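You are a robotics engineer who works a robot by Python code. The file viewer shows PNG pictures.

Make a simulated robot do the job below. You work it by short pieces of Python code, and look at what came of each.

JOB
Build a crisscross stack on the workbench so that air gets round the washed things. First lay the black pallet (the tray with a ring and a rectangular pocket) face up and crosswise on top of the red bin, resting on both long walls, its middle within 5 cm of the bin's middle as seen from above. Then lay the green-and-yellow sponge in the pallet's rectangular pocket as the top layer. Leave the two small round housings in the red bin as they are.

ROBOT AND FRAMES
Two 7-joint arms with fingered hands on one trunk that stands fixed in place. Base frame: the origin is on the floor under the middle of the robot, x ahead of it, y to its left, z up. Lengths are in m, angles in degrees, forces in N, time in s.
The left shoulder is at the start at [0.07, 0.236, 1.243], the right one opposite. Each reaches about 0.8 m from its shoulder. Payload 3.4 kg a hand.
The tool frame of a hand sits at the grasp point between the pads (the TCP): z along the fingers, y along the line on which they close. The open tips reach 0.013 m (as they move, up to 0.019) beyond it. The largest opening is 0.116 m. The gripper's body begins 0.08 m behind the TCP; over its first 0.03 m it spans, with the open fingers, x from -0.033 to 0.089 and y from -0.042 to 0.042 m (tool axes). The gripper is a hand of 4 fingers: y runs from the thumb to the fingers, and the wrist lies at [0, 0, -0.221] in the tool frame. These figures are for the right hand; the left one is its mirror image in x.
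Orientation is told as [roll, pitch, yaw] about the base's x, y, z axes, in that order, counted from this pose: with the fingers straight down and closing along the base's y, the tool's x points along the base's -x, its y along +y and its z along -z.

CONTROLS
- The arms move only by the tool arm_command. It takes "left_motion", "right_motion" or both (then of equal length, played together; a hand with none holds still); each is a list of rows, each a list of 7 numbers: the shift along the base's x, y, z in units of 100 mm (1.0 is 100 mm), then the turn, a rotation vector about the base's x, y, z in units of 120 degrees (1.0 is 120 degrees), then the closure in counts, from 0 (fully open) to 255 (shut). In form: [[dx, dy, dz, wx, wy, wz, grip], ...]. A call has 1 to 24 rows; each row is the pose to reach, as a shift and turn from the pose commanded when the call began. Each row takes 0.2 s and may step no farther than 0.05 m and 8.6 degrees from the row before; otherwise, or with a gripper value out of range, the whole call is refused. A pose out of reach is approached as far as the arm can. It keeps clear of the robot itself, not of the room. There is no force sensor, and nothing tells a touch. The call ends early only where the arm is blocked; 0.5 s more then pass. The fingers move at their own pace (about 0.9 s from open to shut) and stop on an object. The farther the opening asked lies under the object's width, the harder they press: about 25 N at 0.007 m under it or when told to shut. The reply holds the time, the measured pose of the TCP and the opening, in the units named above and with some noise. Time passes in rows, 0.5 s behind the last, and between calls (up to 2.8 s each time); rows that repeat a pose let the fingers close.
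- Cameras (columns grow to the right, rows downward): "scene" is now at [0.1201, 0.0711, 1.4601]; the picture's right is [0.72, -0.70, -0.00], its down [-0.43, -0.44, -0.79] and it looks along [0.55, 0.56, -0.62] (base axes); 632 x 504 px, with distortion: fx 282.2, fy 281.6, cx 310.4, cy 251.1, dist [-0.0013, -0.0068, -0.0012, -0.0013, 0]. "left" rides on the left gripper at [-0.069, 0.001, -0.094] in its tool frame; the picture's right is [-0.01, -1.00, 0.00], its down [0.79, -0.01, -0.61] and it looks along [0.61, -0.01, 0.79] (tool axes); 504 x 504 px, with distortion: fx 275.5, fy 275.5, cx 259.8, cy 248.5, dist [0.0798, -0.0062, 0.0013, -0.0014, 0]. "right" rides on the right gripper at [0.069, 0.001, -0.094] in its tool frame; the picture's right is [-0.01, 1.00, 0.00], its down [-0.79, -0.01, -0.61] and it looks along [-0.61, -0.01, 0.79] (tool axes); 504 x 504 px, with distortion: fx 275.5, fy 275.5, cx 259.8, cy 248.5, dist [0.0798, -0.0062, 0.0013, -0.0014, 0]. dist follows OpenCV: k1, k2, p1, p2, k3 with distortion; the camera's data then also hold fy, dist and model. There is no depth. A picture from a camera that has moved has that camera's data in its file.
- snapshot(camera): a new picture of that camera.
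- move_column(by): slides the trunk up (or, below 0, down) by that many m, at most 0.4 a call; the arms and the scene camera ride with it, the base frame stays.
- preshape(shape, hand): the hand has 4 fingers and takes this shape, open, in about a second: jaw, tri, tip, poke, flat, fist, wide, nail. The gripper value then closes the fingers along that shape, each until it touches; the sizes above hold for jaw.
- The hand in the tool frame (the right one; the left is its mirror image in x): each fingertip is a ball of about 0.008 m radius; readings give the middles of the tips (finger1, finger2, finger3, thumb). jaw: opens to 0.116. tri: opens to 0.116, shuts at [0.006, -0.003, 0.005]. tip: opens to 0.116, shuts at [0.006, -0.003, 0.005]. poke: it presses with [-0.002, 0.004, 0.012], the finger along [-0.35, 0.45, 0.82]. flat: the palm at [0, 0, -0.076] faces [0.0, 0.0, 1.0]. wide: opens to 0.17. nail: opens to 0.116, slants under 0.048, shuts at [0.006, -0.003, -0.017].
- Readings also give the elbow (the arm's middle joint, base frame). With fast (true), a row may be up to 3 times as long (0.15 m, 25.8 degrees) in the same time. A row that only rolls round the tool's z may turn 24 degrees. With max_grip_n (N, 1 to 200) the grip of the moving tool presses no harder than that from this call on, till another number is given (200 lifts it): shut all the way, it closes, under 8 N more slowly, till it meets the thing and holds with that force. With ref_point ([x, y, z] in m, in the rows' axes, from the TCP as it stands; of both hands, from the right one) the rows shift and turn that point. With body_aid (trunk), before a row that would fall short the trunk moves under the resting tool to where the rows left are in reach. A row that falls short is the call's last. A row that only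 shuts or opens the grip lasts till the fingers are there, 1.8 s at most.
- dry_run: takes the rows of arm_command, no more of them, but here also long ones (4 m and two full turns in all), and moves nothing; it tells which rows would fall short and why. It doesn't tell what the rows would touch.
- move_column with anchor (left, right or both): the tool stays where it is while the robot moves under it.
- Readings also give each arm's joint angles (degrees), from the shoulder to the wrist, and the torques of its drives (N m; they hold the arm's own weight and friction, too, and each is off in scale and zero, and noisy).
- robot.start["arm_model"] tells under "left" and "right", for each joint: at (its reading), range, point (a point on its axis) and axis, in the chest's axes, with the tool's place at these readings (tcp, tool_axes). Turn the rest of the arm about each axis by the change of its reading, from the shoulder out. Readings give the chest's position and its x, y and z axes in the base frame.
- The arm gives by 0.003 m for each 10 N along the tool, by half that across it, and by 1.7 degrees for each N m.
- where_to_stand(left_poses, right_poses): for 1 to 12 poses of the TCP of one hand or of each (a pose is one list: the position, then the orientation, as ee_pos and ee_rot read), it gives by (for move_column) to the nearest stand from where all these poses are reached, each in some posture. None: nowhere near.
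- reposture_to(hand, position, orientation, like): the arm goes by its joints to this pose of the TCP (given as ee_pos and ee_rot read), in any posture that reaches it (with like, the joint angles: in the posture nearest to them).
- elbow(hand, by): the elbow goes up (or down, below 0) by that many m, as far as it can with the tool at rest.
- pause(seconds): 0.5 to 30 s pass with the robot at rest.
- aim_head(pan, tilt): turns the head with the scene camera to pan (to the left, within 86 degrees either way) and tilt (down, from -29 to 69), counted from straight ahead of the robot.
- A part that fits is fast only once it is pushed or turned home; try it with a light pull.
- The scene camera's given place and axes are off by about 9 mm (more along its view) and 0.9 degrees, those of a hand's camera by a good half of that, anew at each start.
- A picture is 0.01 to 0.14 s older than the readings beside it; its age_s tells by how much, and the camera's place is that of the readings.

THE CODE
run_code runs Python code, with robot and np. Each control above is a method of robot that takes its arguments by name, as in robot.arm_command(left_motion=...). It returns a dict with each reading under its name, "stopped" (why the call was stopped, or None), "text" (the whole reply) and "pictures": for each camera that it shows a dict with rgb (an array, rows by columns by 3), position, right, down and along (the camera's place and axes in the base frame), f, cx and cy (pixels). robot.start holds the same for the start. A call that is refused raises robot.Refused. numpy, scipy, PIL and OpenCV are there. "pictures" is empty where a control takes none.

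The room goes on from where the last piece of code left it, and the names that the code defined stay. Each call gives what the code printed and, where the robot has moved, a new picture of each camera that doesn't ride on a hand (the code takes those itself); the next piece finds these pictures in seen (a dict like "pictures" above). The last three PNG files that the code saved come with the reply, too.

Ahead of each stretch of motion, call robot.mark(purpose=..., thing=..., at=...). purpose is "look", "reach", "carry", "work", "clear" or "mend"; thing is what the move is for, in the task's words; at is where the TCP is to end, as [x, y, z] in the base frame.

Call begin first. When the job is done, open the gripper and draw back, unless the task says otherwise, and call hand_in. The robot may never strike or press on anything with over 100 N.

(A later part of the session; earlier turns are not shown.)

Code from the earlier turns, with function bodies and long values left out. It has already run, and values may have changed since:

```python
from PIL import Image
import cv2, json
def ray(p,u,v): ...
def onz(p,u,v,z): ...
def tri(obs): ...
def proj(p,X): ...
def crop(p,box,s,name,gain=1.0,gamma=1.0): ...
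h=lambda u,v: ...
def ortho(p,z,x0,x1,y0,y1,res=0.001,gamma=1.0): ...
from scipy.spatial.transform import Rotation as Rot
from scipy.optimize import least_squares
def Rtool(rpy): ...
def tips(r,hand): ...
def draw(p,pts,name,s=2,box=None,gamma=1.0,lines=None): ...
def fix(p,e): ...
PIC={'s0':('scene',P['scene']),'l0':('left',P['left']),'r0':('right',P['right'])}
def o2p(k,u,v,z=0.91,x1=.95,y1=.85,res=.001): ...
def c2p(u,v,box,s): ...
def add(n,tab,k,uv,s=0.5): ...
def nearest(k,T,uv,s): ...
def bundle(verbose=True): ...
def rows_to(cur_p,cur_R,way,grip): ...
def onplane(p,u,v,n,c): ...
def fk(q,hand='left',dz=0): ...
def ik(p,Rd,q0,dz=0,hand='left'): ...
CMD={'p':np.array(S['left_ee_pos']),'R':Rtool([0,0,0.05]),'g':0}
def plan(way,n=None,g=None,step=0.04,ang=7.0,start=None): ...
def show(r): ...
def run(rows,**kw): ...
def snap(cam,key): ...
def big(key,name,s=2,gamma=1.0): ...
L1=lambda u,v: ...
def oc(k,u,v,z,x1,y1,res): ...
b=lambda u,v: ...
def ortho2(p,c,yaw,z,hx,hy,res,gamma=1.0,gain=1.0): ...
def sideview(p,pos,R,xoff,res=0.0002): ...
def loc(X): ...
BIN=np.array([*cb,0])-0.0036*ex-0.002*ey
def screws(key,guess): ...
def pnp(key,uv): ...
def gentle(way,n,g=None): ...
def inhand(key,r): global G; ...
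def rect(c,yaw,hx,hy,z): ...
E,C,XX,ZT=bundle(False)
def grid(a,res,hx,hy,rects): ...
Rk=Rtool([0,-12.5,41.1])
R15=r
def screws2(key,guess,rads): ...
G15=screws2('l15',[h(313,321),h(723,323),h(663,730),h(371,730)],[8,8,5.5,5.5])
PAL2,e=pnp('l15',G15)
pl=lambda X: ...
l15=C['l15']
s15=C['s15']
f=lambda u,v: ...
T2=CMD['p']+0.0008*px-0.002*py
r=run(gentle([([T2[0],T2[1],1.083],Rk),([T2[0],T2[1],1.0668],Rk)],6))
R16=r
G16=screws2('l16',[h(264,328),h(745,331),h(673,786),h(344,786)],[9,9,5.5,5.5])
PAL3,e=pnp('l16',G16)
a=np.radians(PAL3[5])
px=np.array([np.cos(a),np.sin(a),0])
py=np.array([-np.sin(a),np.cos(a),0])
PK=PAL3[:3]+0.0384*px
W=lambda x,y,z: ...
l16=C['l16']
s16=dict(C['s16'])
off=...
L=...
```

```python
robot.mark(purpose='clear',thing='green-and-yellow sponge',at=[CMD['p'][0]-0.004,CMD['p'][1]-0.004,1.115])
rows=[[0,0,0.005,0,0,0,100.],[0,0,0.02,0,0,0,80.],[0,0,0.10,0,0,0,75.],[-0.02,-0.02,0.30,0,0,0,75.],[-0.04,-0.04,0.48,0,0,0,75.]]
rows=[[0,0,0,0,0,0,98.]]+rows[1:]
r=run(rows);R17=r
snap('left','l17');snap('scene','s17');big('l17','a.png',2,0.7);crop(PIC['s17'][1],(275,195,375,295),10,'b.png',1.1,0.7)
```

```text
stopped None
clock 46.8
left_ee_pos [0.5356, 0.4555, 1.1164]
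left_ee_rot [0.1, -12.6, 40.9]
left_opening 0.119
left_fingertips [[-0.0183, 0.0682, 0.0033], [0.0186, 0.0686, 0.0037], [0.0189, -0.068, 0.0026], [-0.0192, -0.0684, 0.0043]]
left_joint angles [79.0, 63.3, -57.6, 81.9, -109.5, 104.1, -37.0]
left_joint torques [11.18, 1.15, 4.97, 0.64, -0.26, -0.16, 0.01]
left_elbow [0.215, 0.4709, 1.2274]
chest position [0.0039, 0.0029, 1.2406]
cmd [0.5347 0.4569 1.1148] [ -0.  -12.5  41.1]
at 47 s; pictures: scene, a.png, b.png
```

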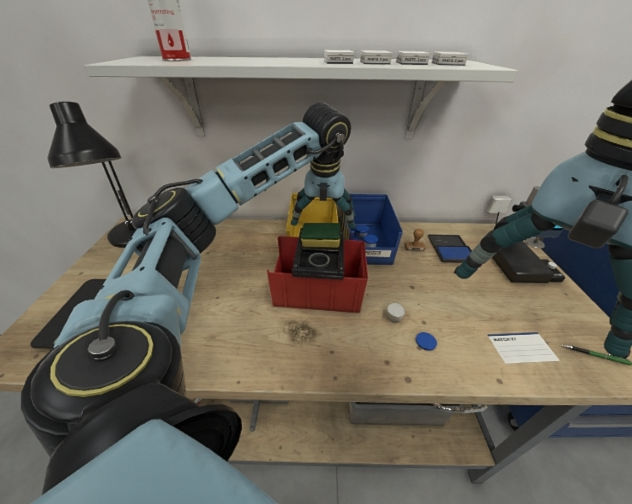

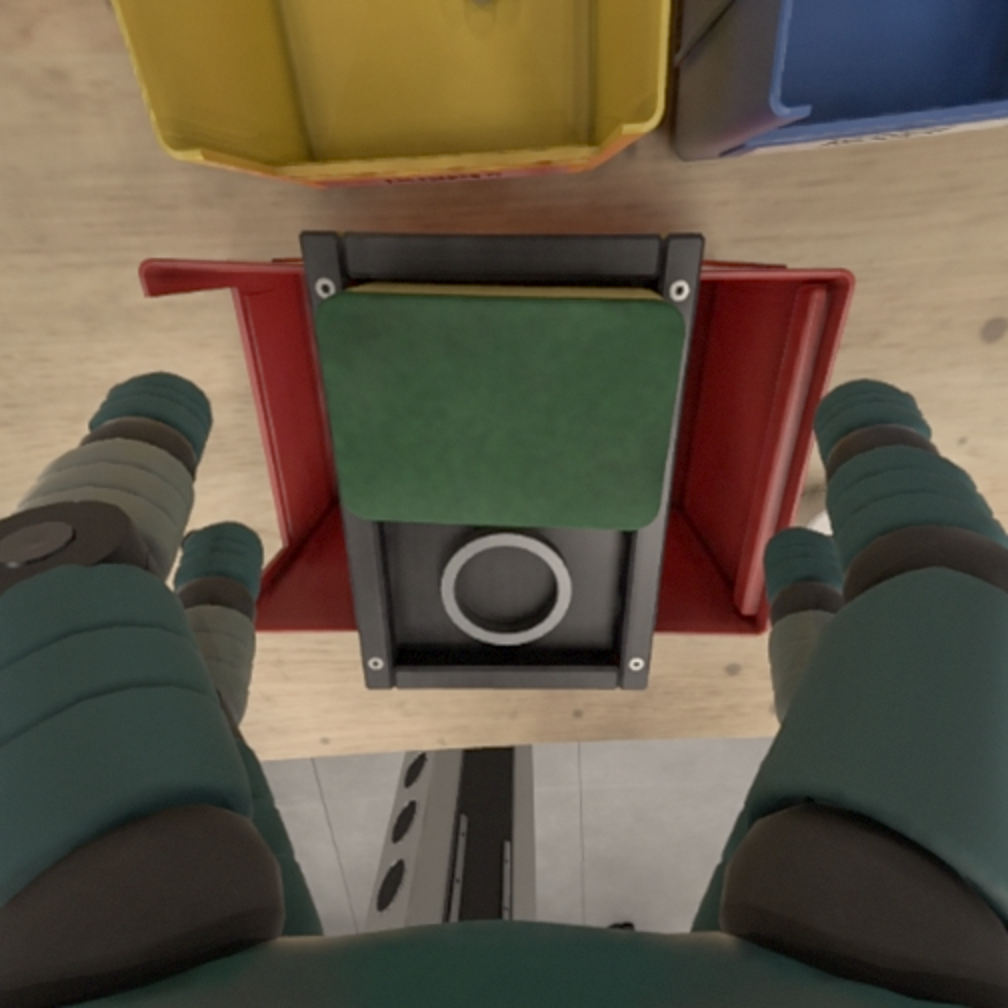

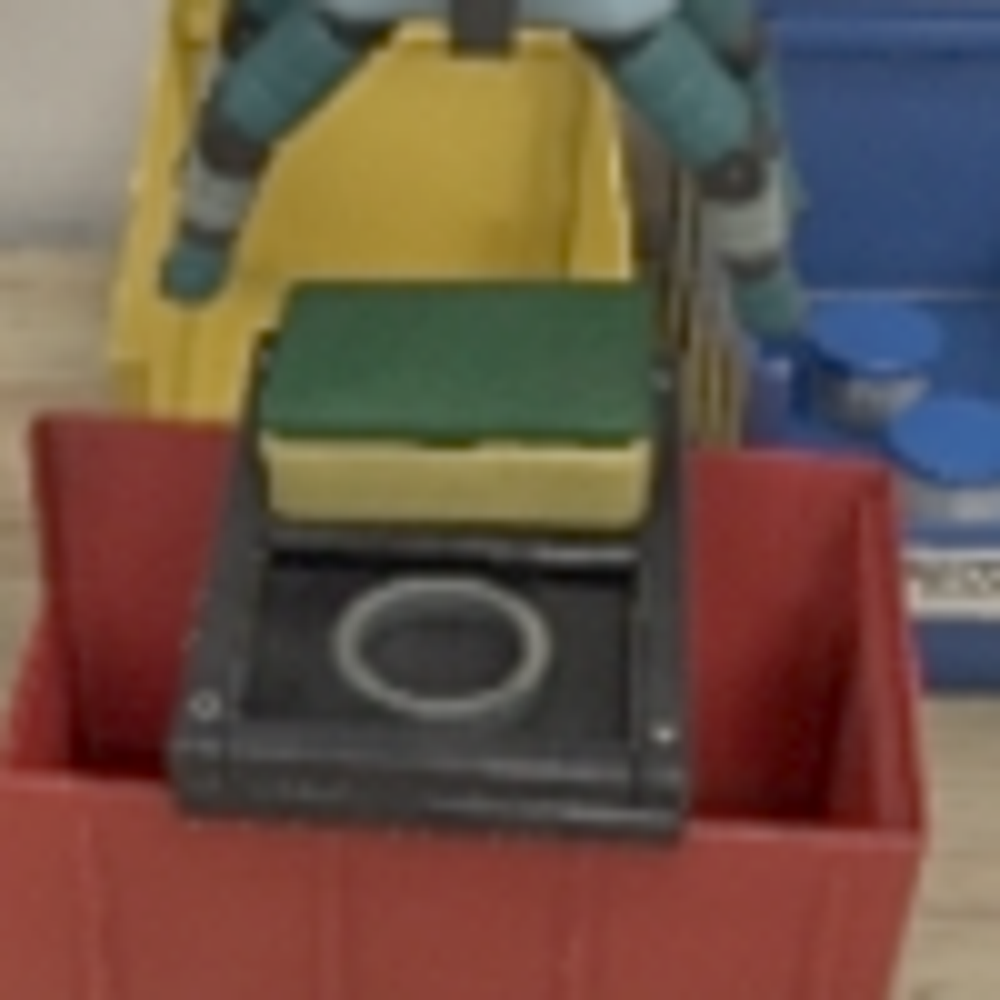

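```python
def remeasure(lk,sk,g,rads):
    global PAL3,px,py,PK
    Gx=screws2(lk,g,rads);PAL3,e=pnp(lk,Gx);print('pallet',PAL3,e)
    a=np.radians(PAL3[5]);px=np.array([np.cos(a),np.sin(a),0]);py=np.array([-np.sin(a),np.cos(a),0]);PK=PAL3[:3]+0.0384*px
    s=dict(C[sk]);off=np.mean([np.array(f(205,706))-proj(s,W(-0.1079,0.0517,0))[0],np.array(f(663,733))-proj(s,W(-0.1079,-0.0517,0))[0]],0);print('off',off)
    s['cx']+=off[0];s['cy']+=off[1];return C[lk],s
l17,s17=remeasure('l17','s17',[h(324,288),h(680,290),h(636,664),h(375,663)],[6.5,6.5,5,5])
print('cam',pl(l17['position']))
for n,a_,b_ in [('far L',(312,291),(290,279)),('far R',(689,302),(654,284)),('near R',(656,532),(650,432)),('near L',(343,517),(257,422))]:
    X,e=tri([(l17,*h(*a_)),(s17,*f(*b_))]);print(n,pl(X),e)
# fit a rigid 95x65 top face to the green outline of the hand camera and the scene camera
def greenpts(key):
    a=PIC[key][1]['rgb'].astype(float);m=((a[...,1]-a[...,0]>12)&(a[...,1]-a[...,2]>10)).astype(np.uint8)
    return m
m=greenpts('l17');n,lab,st,cen=cv2.connectedComponentsWithStats(m);i=lab[205,250]
cn=max(cv2.findContours((lab==i).astype(np.uint8),cv2.RETR_EXTERNAL,cv2.CHAIN_APPROX_NONE)[0],key=len)[:,0].astype(float)
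def fitsp(c,cn):
    RY=[ray(c,*q) for q in cn[::2]];O=RY[0][0];D=np.array([q[1] for q in RY])
    def res(x):
        R=Rot.from_euler('xyz',x[3:],degrees=True).as_matrix();n=R[:,2]
        X=O+D*((x[:3]-O)@n/(D@n))[:,None];L=np.abs((X-x[:3])@R)[:,:2]-[0.0323-0.007,0.0472-0.007]
        return (np.linalg.norm(np.maximum(L,0),axis=1)+np.minimum(L.max(1),0)-0.007+0.0002)*1000
    o=least_squares(res,[*W(0,0,0.025),0,0,41],x_scale=[.001]*3+[1]*3,loss='soft_l1',f_scale=0.3)
    R=Rot.from_euler('xyz',o.x[3:],degrees=True).as_matrix()
    print('sponge top',pl(o.x[:3]),o.x[3:],np.std(o.fun));print([pl(o.x[:3]+R@[sx*.0323,sy*.0472,0]) for sx,sy in [(1,1),(1,-1),(-1,-1),(-1,1)]]);return o.x
fitsp(l17,cn)
m=greenpts('l12');n,lab,st,cen=cv2.connectedComponentsWithStats(m);i=lab[180,250]
cn12=max(cv2.findContours((lab==i).astype(np.uint8),cv2.RETR_EXTERNAL,cv2.CHAIN_APPROX_NONE)[0],key=len)[:,0].astype(float)
_W=W;W=lambda x,y,z:np.array([0.68,0.184,0.93]);
try:
    RY=[ray(C['l12'],*q) for q in cn12[::2]];Q=np.array([o+d*(0.9305-o[2])/d[2] for o,d in RY]);print(cv2.minAreaRect((Q[:,:2]*1000).astype(np.float32)))
finally: W=_W
```

```text
pallet [ 0.5082  0.4371  1.0525 -0.1567 -0.2928 41.0089] 0.2624166057981938
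off [0.1866 1.6937]
cam [ 0.0429 -0.0054  0.1739]
far L [0.0319 0.0468 0.0256] [0.0003, 0.0003]
far R [ 0.0305 -0.0462  0.0309] [0.0001, 0.0001]
near R [-0.0333 -0.0457  0.0295] [0.0002, 0.0002]
near L [-0.0313  0.048   0.0246] [0.0003, 0.0003]
sponge top [-0.0019  0.0008  0.0236] [-3.0095 -1.1154 40.4351] 0.2665573647957207
[array([0.0309, 0.0476, 0.0218]), array([ 0.0299, -0.0467,  0.0267]), array([-0.0347, -0.046 ,  0.0255]), array([-0.0337,  0.0482,  0.0205])]
((682.0192260742188, 184.1492156982422), (93.72857666015625, 63.473907470703125), 67.64856719970703)
at 47 s; pictures: none, as the robot has not moved
```

```python
Rv=Rtool([0,0,41.1]);TP=np.array([0.5380,0.4615])
robot.mark(purpose='work',thing='green-and-yellow sponge',at=[TP[0],TP[1],1.074])
rows=gentle([([TP[0],TP[1],1.099],Rv),([TP[0],TP[1],1.085],Rv),([TP[0],TP[1],1.074],Rv)],9)
for i,x_ in enumerate(rows): x_[6]=float(min(168,75+40*(i+1)))
print(np.array(rows)[:,[2,6]].tolist(),robot.dry_run(left_motion=rows)['text'])
r=run(rows);R18=r
snap('left','l18');snap('scene','s18');big('l18','a.png',2,0.7);crop(PIC['s18'][1],(275,195,375,295),10,'b.png',1.1,0.7)
```

```text
[[-0.0006550396934601466, 115.0], [-0.0061041248977500295, 155.0], [-0.022241942795984126, 168.0], [-0.05303337537486463, 168.0], [-0.09837368814104908, 168.0], [-0.15350067736882966, 168.0], [-0.27021235366045504, 168.0], [-0.36382010582010516, 168.0], [-0.4079999999999995, 168.0]] every row is in reach
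left fingertips at the last pose, as now bent (base frame): [[0.507, 0.524, 1.07], [0.479, 0.499, 1.07], [0.568, 0.397, 1.071], [0.597, 0.422, 1.07]]
stopped None
clock 49.0
left_ee_pos [0.536, 0.4604, 1.0778]
left_ee_rot [-0.1, -0.1, 41.0]
left_opening 0.0577
left_fingertips [[-0.0194, 0.0368, 0.0051], [0.0184, 0.0366, 0.0054], [0.0191, -0.0371, 0.0037], [-0.0186, -0.0367, 0.005]]
left_joint angles [78.3, 57.0, -58.5, 65.2, -105.5, 106.5, -44.8]
left_joint torques [9.0, 0.69, 3.21, 0.72, 0.03, -0.12, 0.0]
left_elbow [0.2364, 0.451, 1.218]
chest position [0.0041, 0.0021, 1.2414]
cmd [0.538  0.4615 1.074 ] [ 0.   0.  41.1]
at 49 s; pictures: scene, a.png, b.png
```

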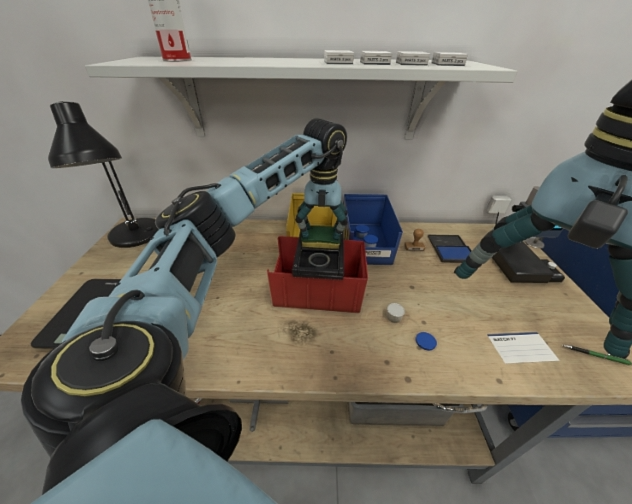

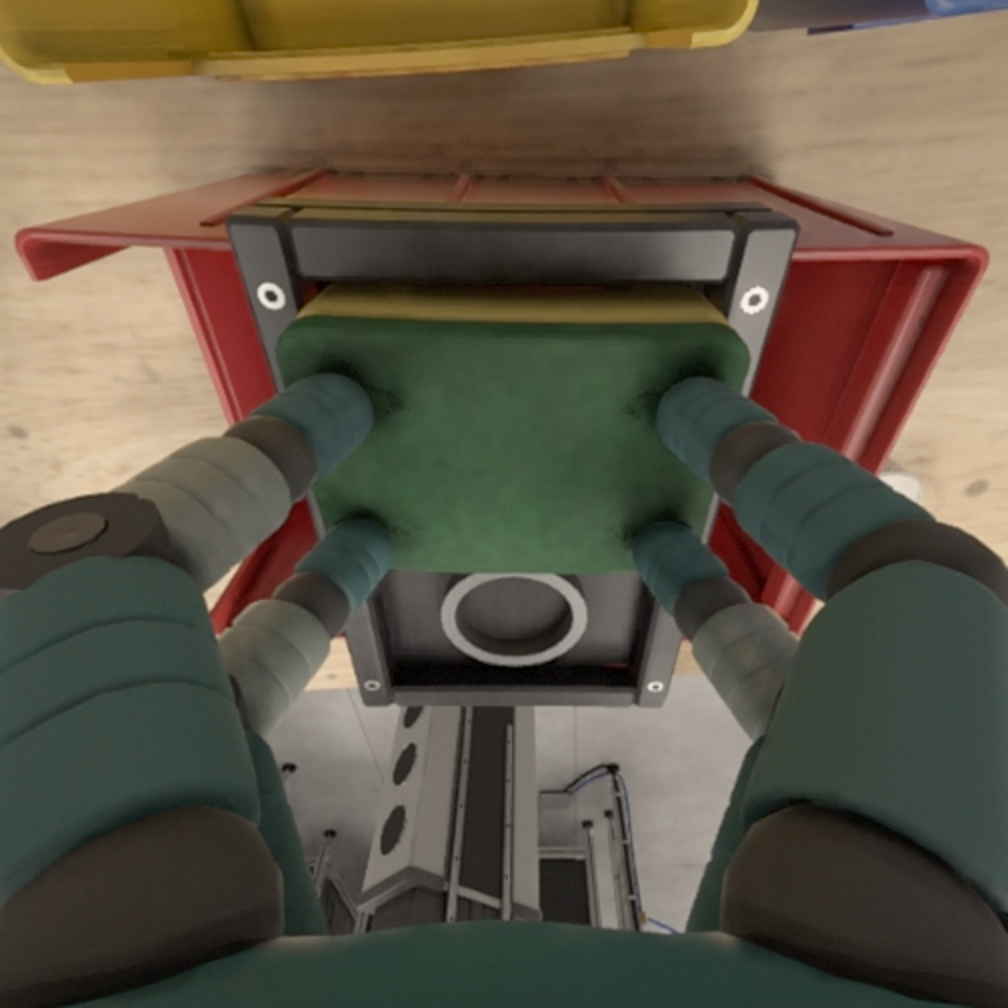

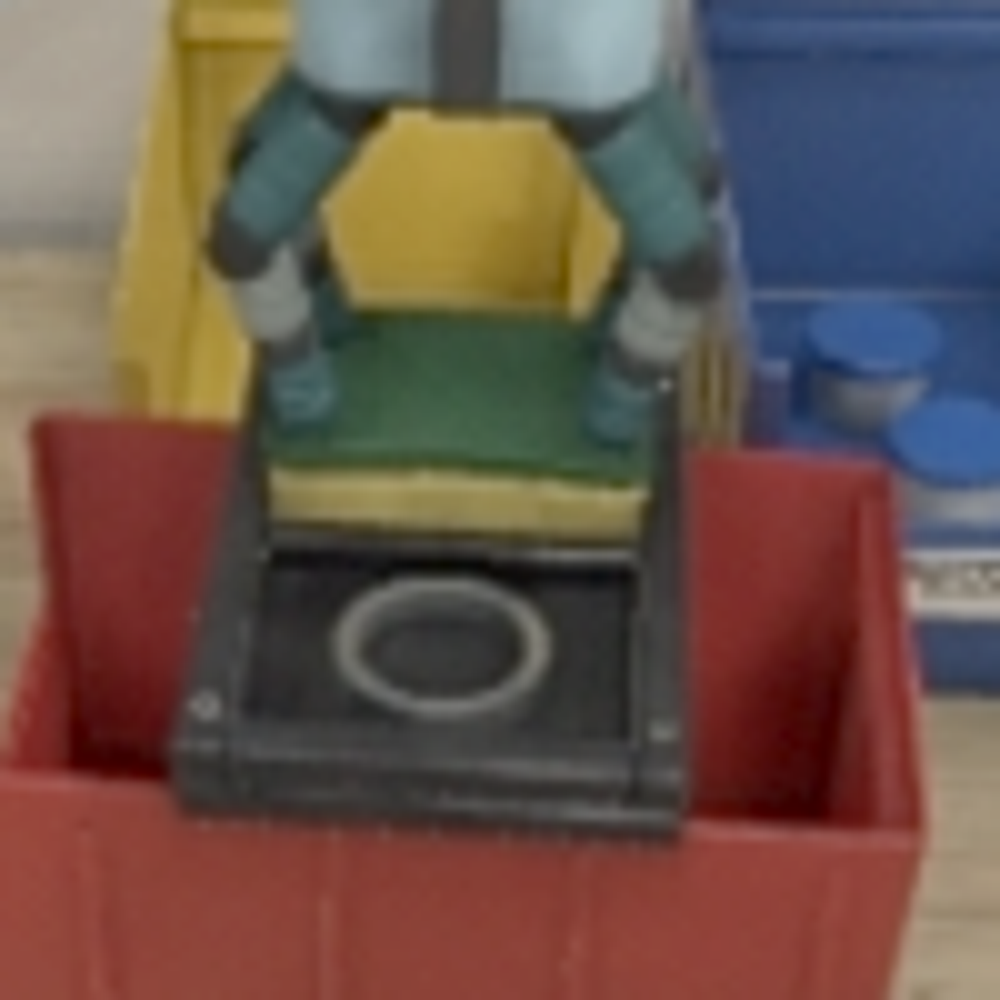

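```python
robot.mark(purpose='clear',thing='green-and-yellow sponge',at=[0.515,0.4415,1.135])
rows=gentle([([TP[0],TP[1],1.095],Rv),([0.531,0.4555,1.118],Rtool([0,-5,41.1])),([0.515,0.4415,1.135],Rtool([0,-12,41.1]))],8)
for i,x_ in enumerate(rows): x_[6]=float([168,168,168,140,100,60,30,0][i])
print(np.array(rows)[:,[2,6]].tolist(),robot.dry_run(left_motion=rows)['text'])
r=run(rows);R19=r
snap('left','l19');snap('scene','s19');big('l19','a.png',2,0.7);crop(PIC['s19'][1],(275,195,375,295),10,'b.png',1.1,0.7)
print(proj(C['l19'],[W(0.0311,0.0517,0),W(0.0311,-0.0517,0),W(-0.1079,-0.0517,0),W(-0.1079,0.0517,0)])*2)
```

```text
[[0.052817646323057854, 168.0], [0.15662003575959593, 168.0], [0.2832103886448989, 168.0], [0.4100148432677897, 140.0], [0.4991045977316233, 100.0], [0.5631819768316704, 60.0], [0.5981417251988996, 30.0], [0.6099999999999994, 0.0]] every row is in reach
left fingertips at the last pose, as now bent (base frame): [[0.505, 0.481, 1.134], [0.477, 0.457, 1.127], [0.526, 0.401, 1.128], [0.554, 0.425, 1.134]]
stopped None
clock 51.1
left_ee_pos [0.5144, 0.4412, 1.1367]
left_ee_rot [-0.1, -11.9, 41.0]
left_opening 0.1696
left_fingertips [[-0.0188, 0.0935, -0.0115], [0.0188, 0.093, -0.012], [0.0185, -0.0928, -0.0124], [-0.0194, -0.094, -0.0126]]
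left_joint angles [79.7, 65.7, -56.0, 87.9, -106.6, 107.9, -33.2]
left_joint torques [10.16, 1.55, 5.24, 0.53, -0.11, -0.15, 0.05]
left_elbow [0.2095, 0.4751, 1.2317]
chest position [0.0039, 0.0025, 1.2401]
cmd [0.515  0.4415 1.135 ] [ -0.  -12.   41.1]
[[335.6727 183.4517]
 [684.5108 189.0677]
 [635.695  580.7596]
 [382.7302 578.8839]]
at 51 s; pictures: scene, a.png, b.png
```

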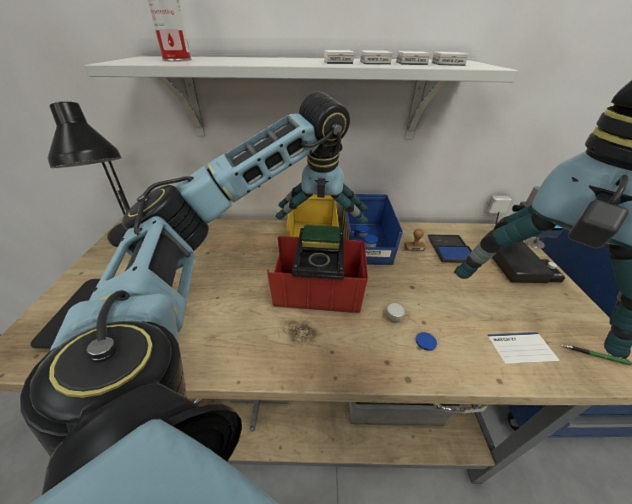

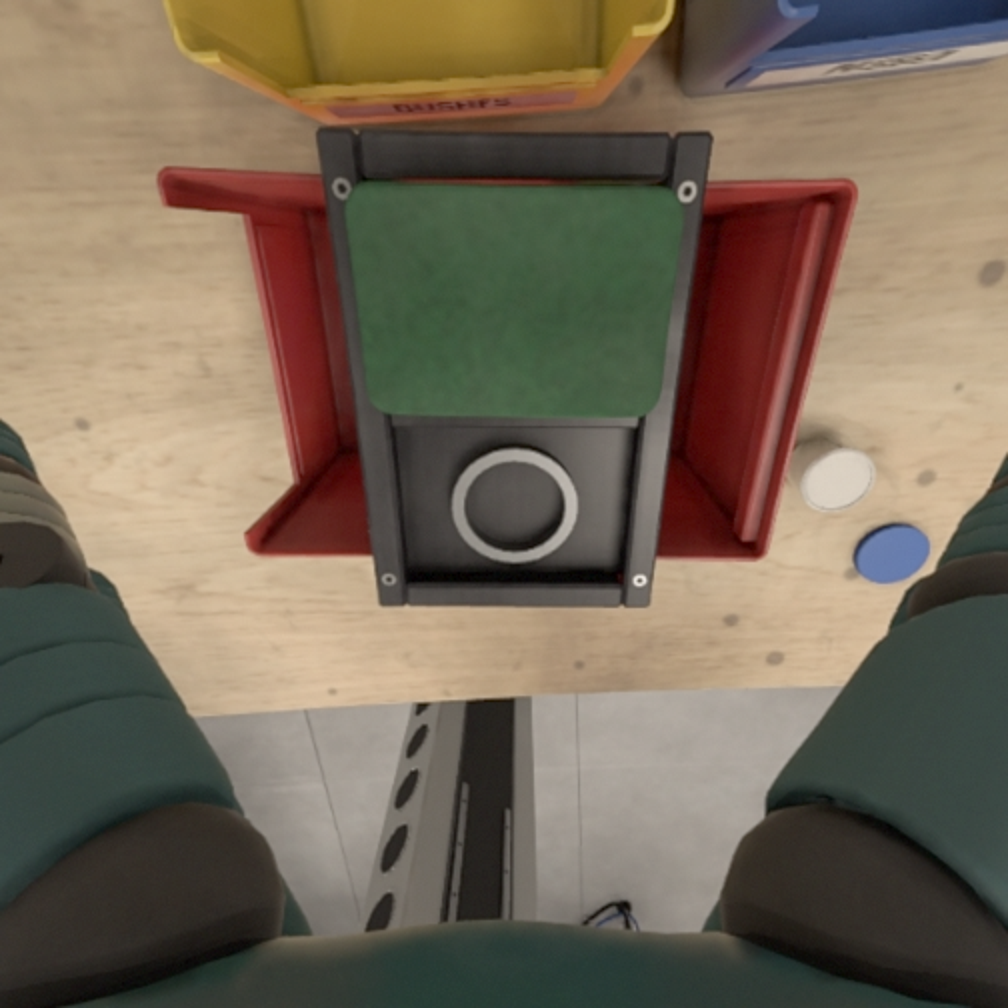

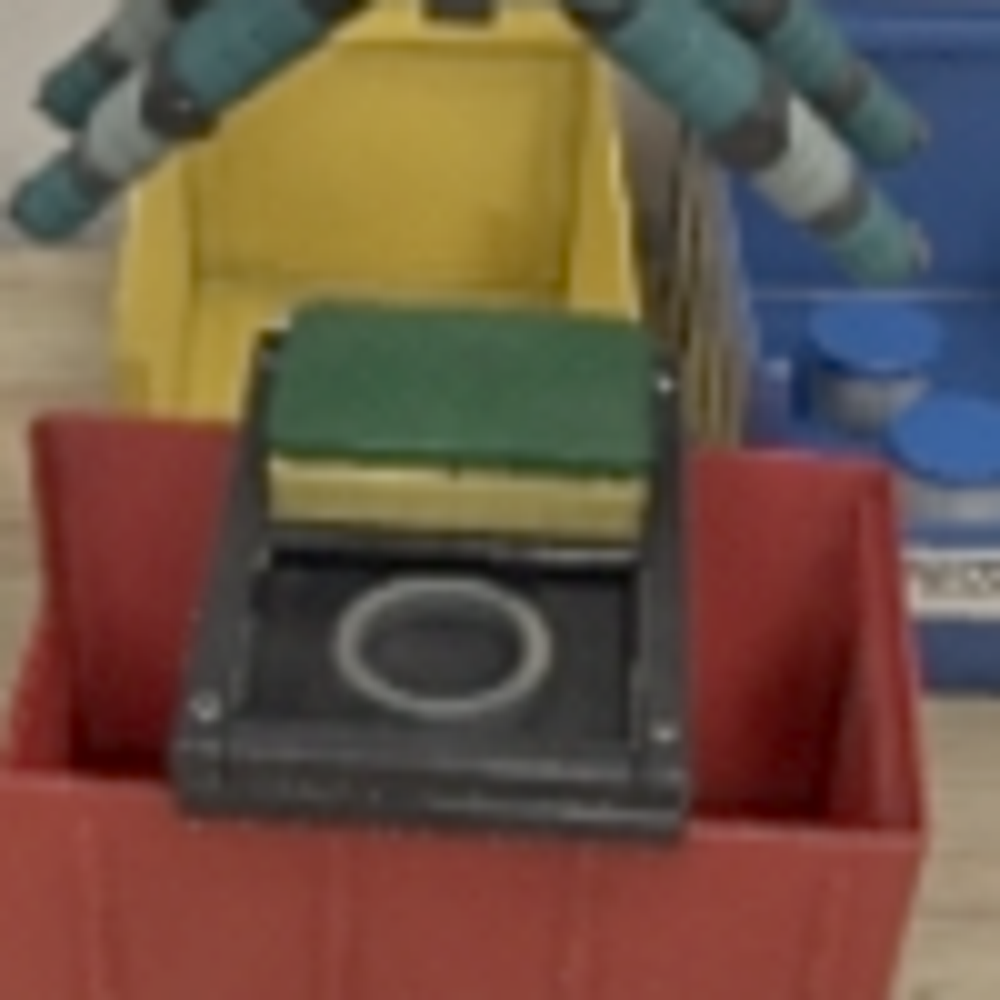

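```python
l19,s19=remeasure('l19','s19',[h(341,187),h(687,191),h(640,580),h(389,579)],[6,6,4.5,4.5])
for n,a_,b_ in [('far L',(344,180),(295,300)),('far R',(684,185),(655,318)),('near R',(656,418),(650,468)),('near L',(372,415),(265,444))]:
    X,e=tri([(l19,*h(*a_)),(s19,*f(*b_))]);print(n,pl(X),e)
bc=np.array([onz(l19,*h(u,v),PAL3[2]-0.0245) for u,v in [(155,166),(860,179),(765,560),(250,555)]])
print('bin corners rel pallet',[pl(q)+[0.0384,0,0] for q in bc],'middle offset',bc.mean(0)[:2]-PAL3[:2])
draw(C['s19'],None,'a.png',2,None,1.0,[rect(BIN,40.9,0.0745,0.115,1.024)])
Image.fromarray(np.vstack([ortho(C[k],0.905,0.35,0.95,-0.15,0.75,0.001) for k in ['s1','s19']])).save('b.png')
```

```text
pallet [ 0.5084  0.4358  1.0514 -0.2885 -0.401  41.3122] 0.3432276887372723
off [-0.4985  1.1221]
far L [0.0317 0.0449 0.0195] [0.0002, 0.0002]
far R [ 0.0315 -0.0471  0.0193] [0.0013, 0.0013]
near R [-0.0331 -0.0467  0.0185] [0.0005, 0.0005]
near L [-0.0324  0.0456  0.0191] [0.0001, 0.0001]
bin corners rel pallet [array([ 0.075 ,  0.1167, -0.0245]), array([ 0.0734, -0.1142, -0.0245]), array([-0.0739, -0.1133, -0.0245]), array([-0.0722,  0.1178, -0.0245])] middle offset [-0.0007  0.0017]
at 51 s; pictures: a.png, b.png
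```

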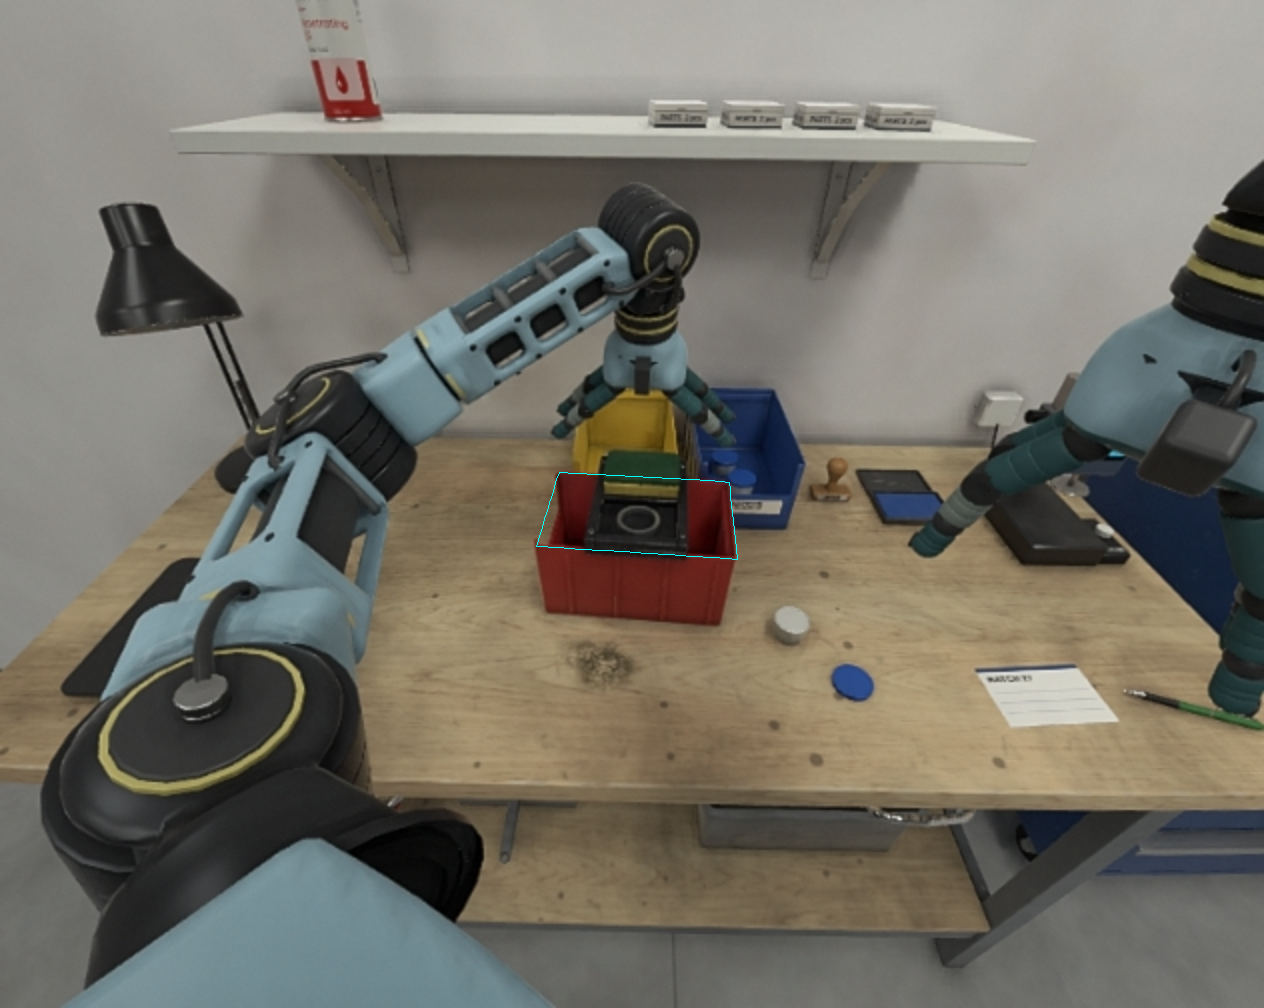

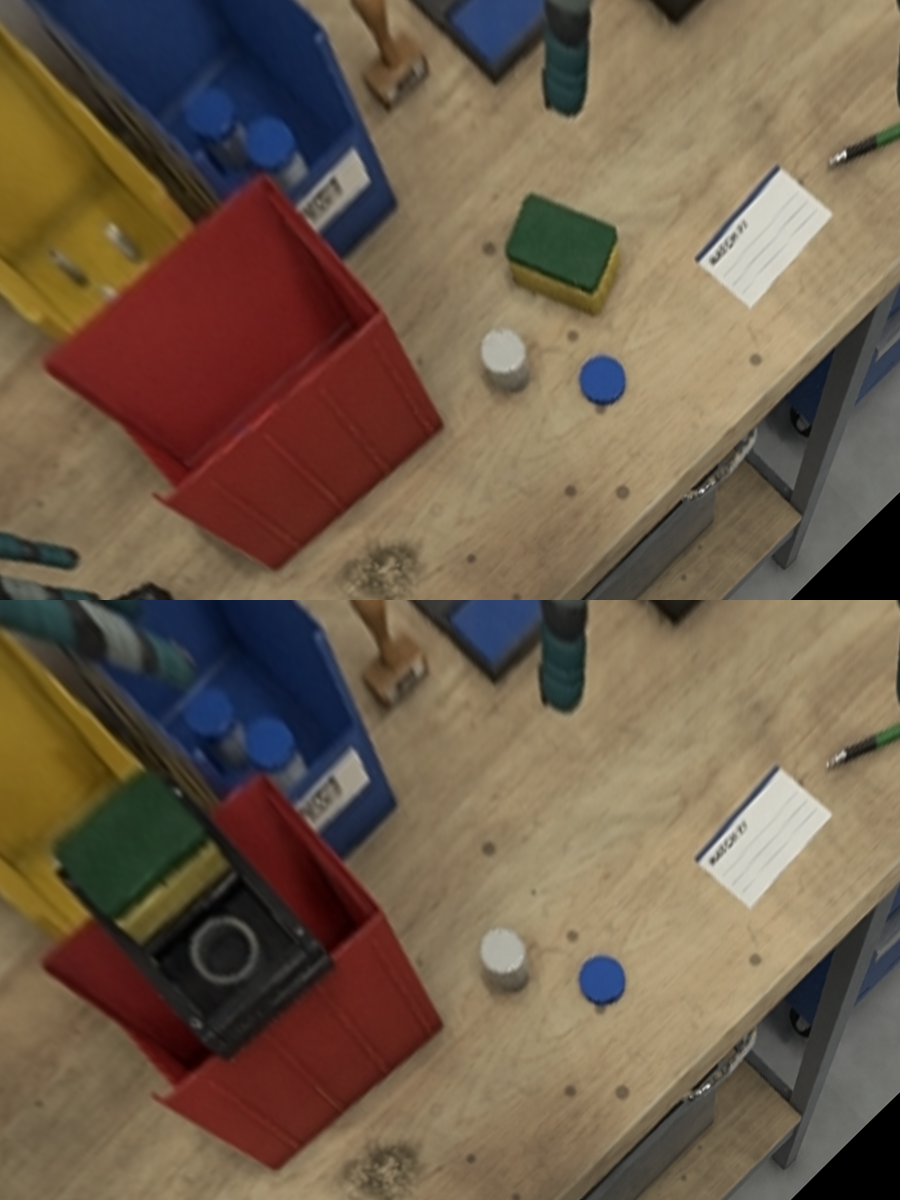

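```python
robot.mark(purpose='clear',thing='crisscross stack',at=[0.44,0.39,1.17])
rows=plan([([0.44,0.39,1.17],Rtool([0,-14,41.1]))],step=0.035)
print(len(rows),robot.dry_run(left_motion=rows)['text'])
r=run(rows)
snap('scene','s20');snap('left','l20');crop(PIC['s20'][1],(245,195,395,325),7,'b.png',1.1,0.7);big('l20','a.png',2,0.7)
```

```text
5 every row is in reach
left fingertips at the last pose, as now bent (base frame): [[0.39, 0.469, 1.187], [0.362, 0.445, 1.177], [0.485, 0.305, 1.177], [0.513, 0.328, 1.188]]
stopped None
clock 52.6
left_ee_pos [0.4416, 0.3881, 1.1709]
left_ee_rot [0.0, -13.9, 41.1]
left_opening 0.1696
left_fingertips [[-0.0193, 0.0945, -0.0138], [0.0181, 0.095, -0.0134], [0.0191, -0.0957, -0.0133], [-0.0188, -0.095, -0.0145]]
left_joint angles [80.0, 73.5, -51.3, 110.3, -97.2, 114.7, -17.8]
left_joint torques [8.63, 0.84, 4.96, -0.5, -0.15, -0.1, 0.03]
left_elbow [0.17, 0.4933, 1.2441]
chest position [0.0036, 0.0024, 1.2401]
cmd [0.44 0.39 1.17] [  0.  -14.   41.1]
at 53 s; pictures: scene, b.png, a.png
```

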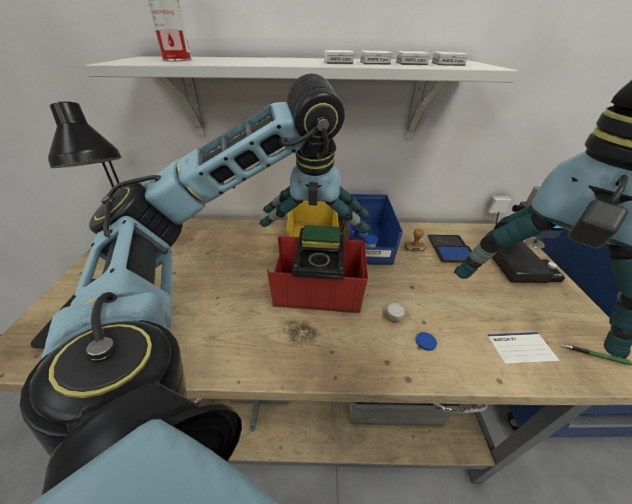

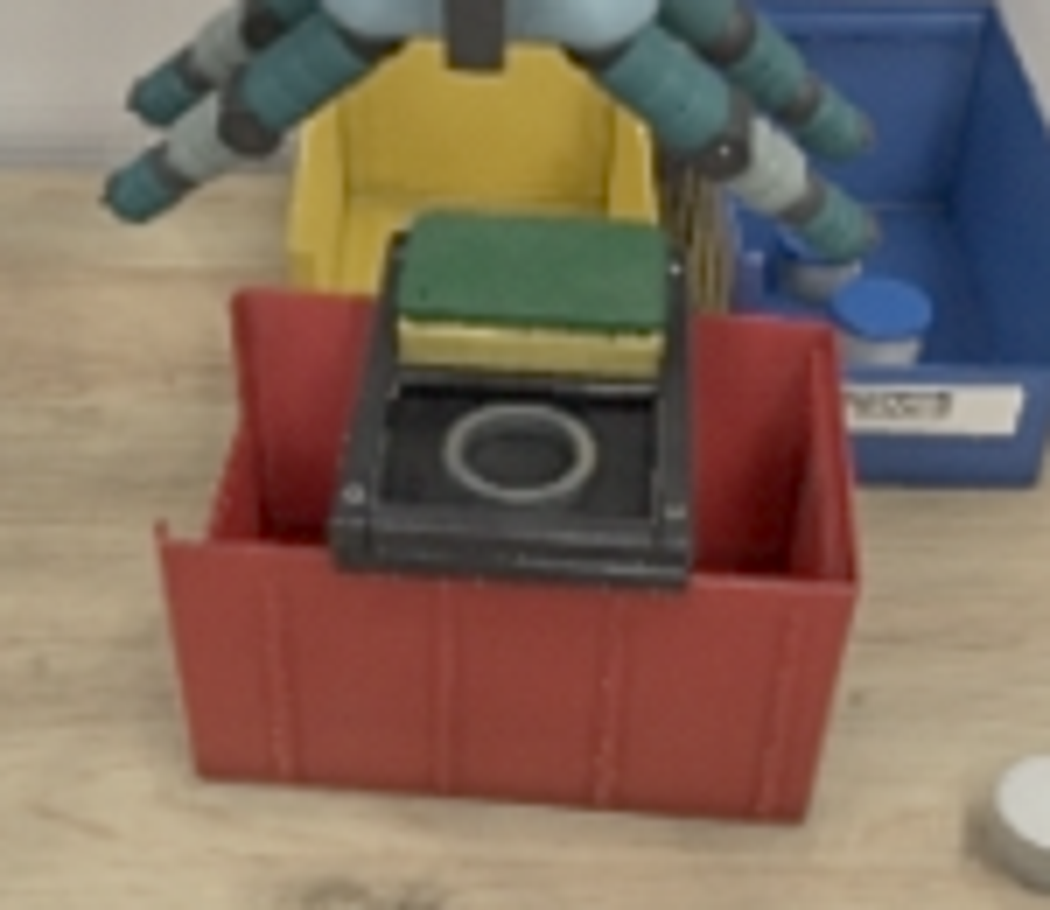

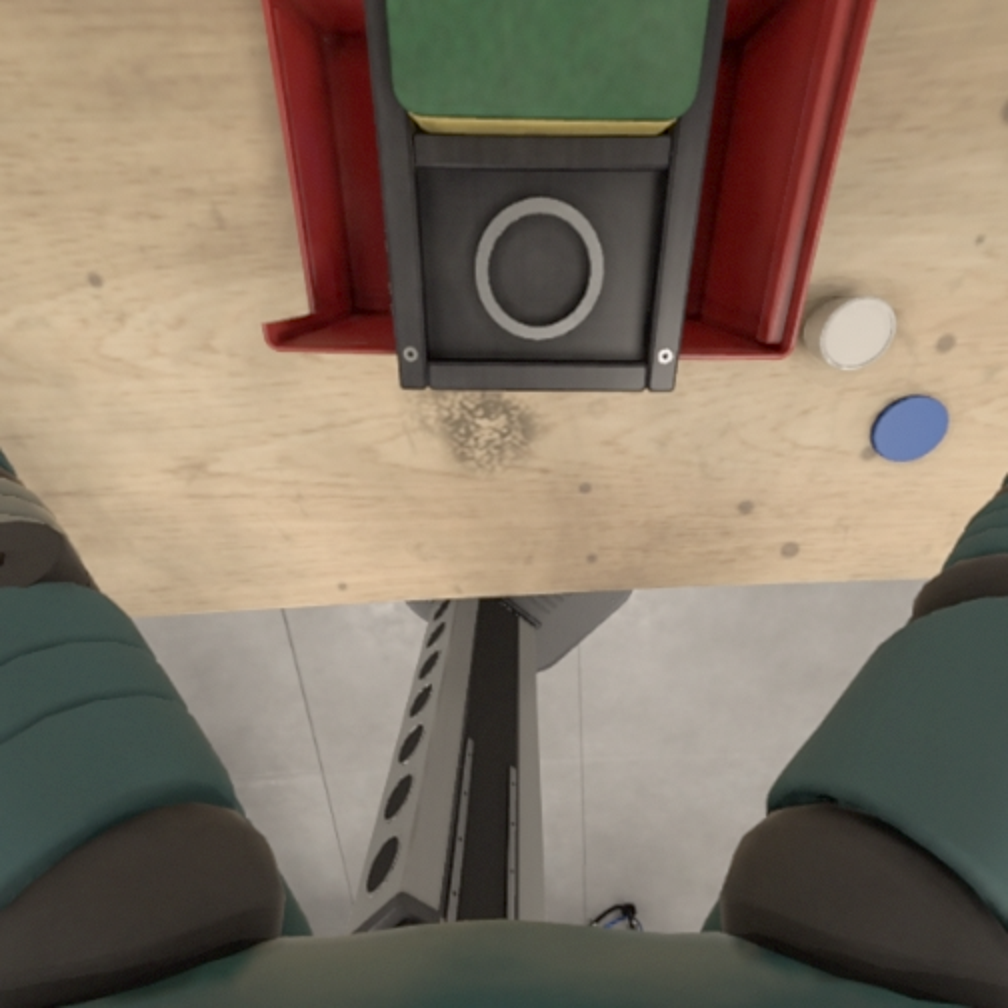

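Request:
hand_in()

```text
Handed in.
```

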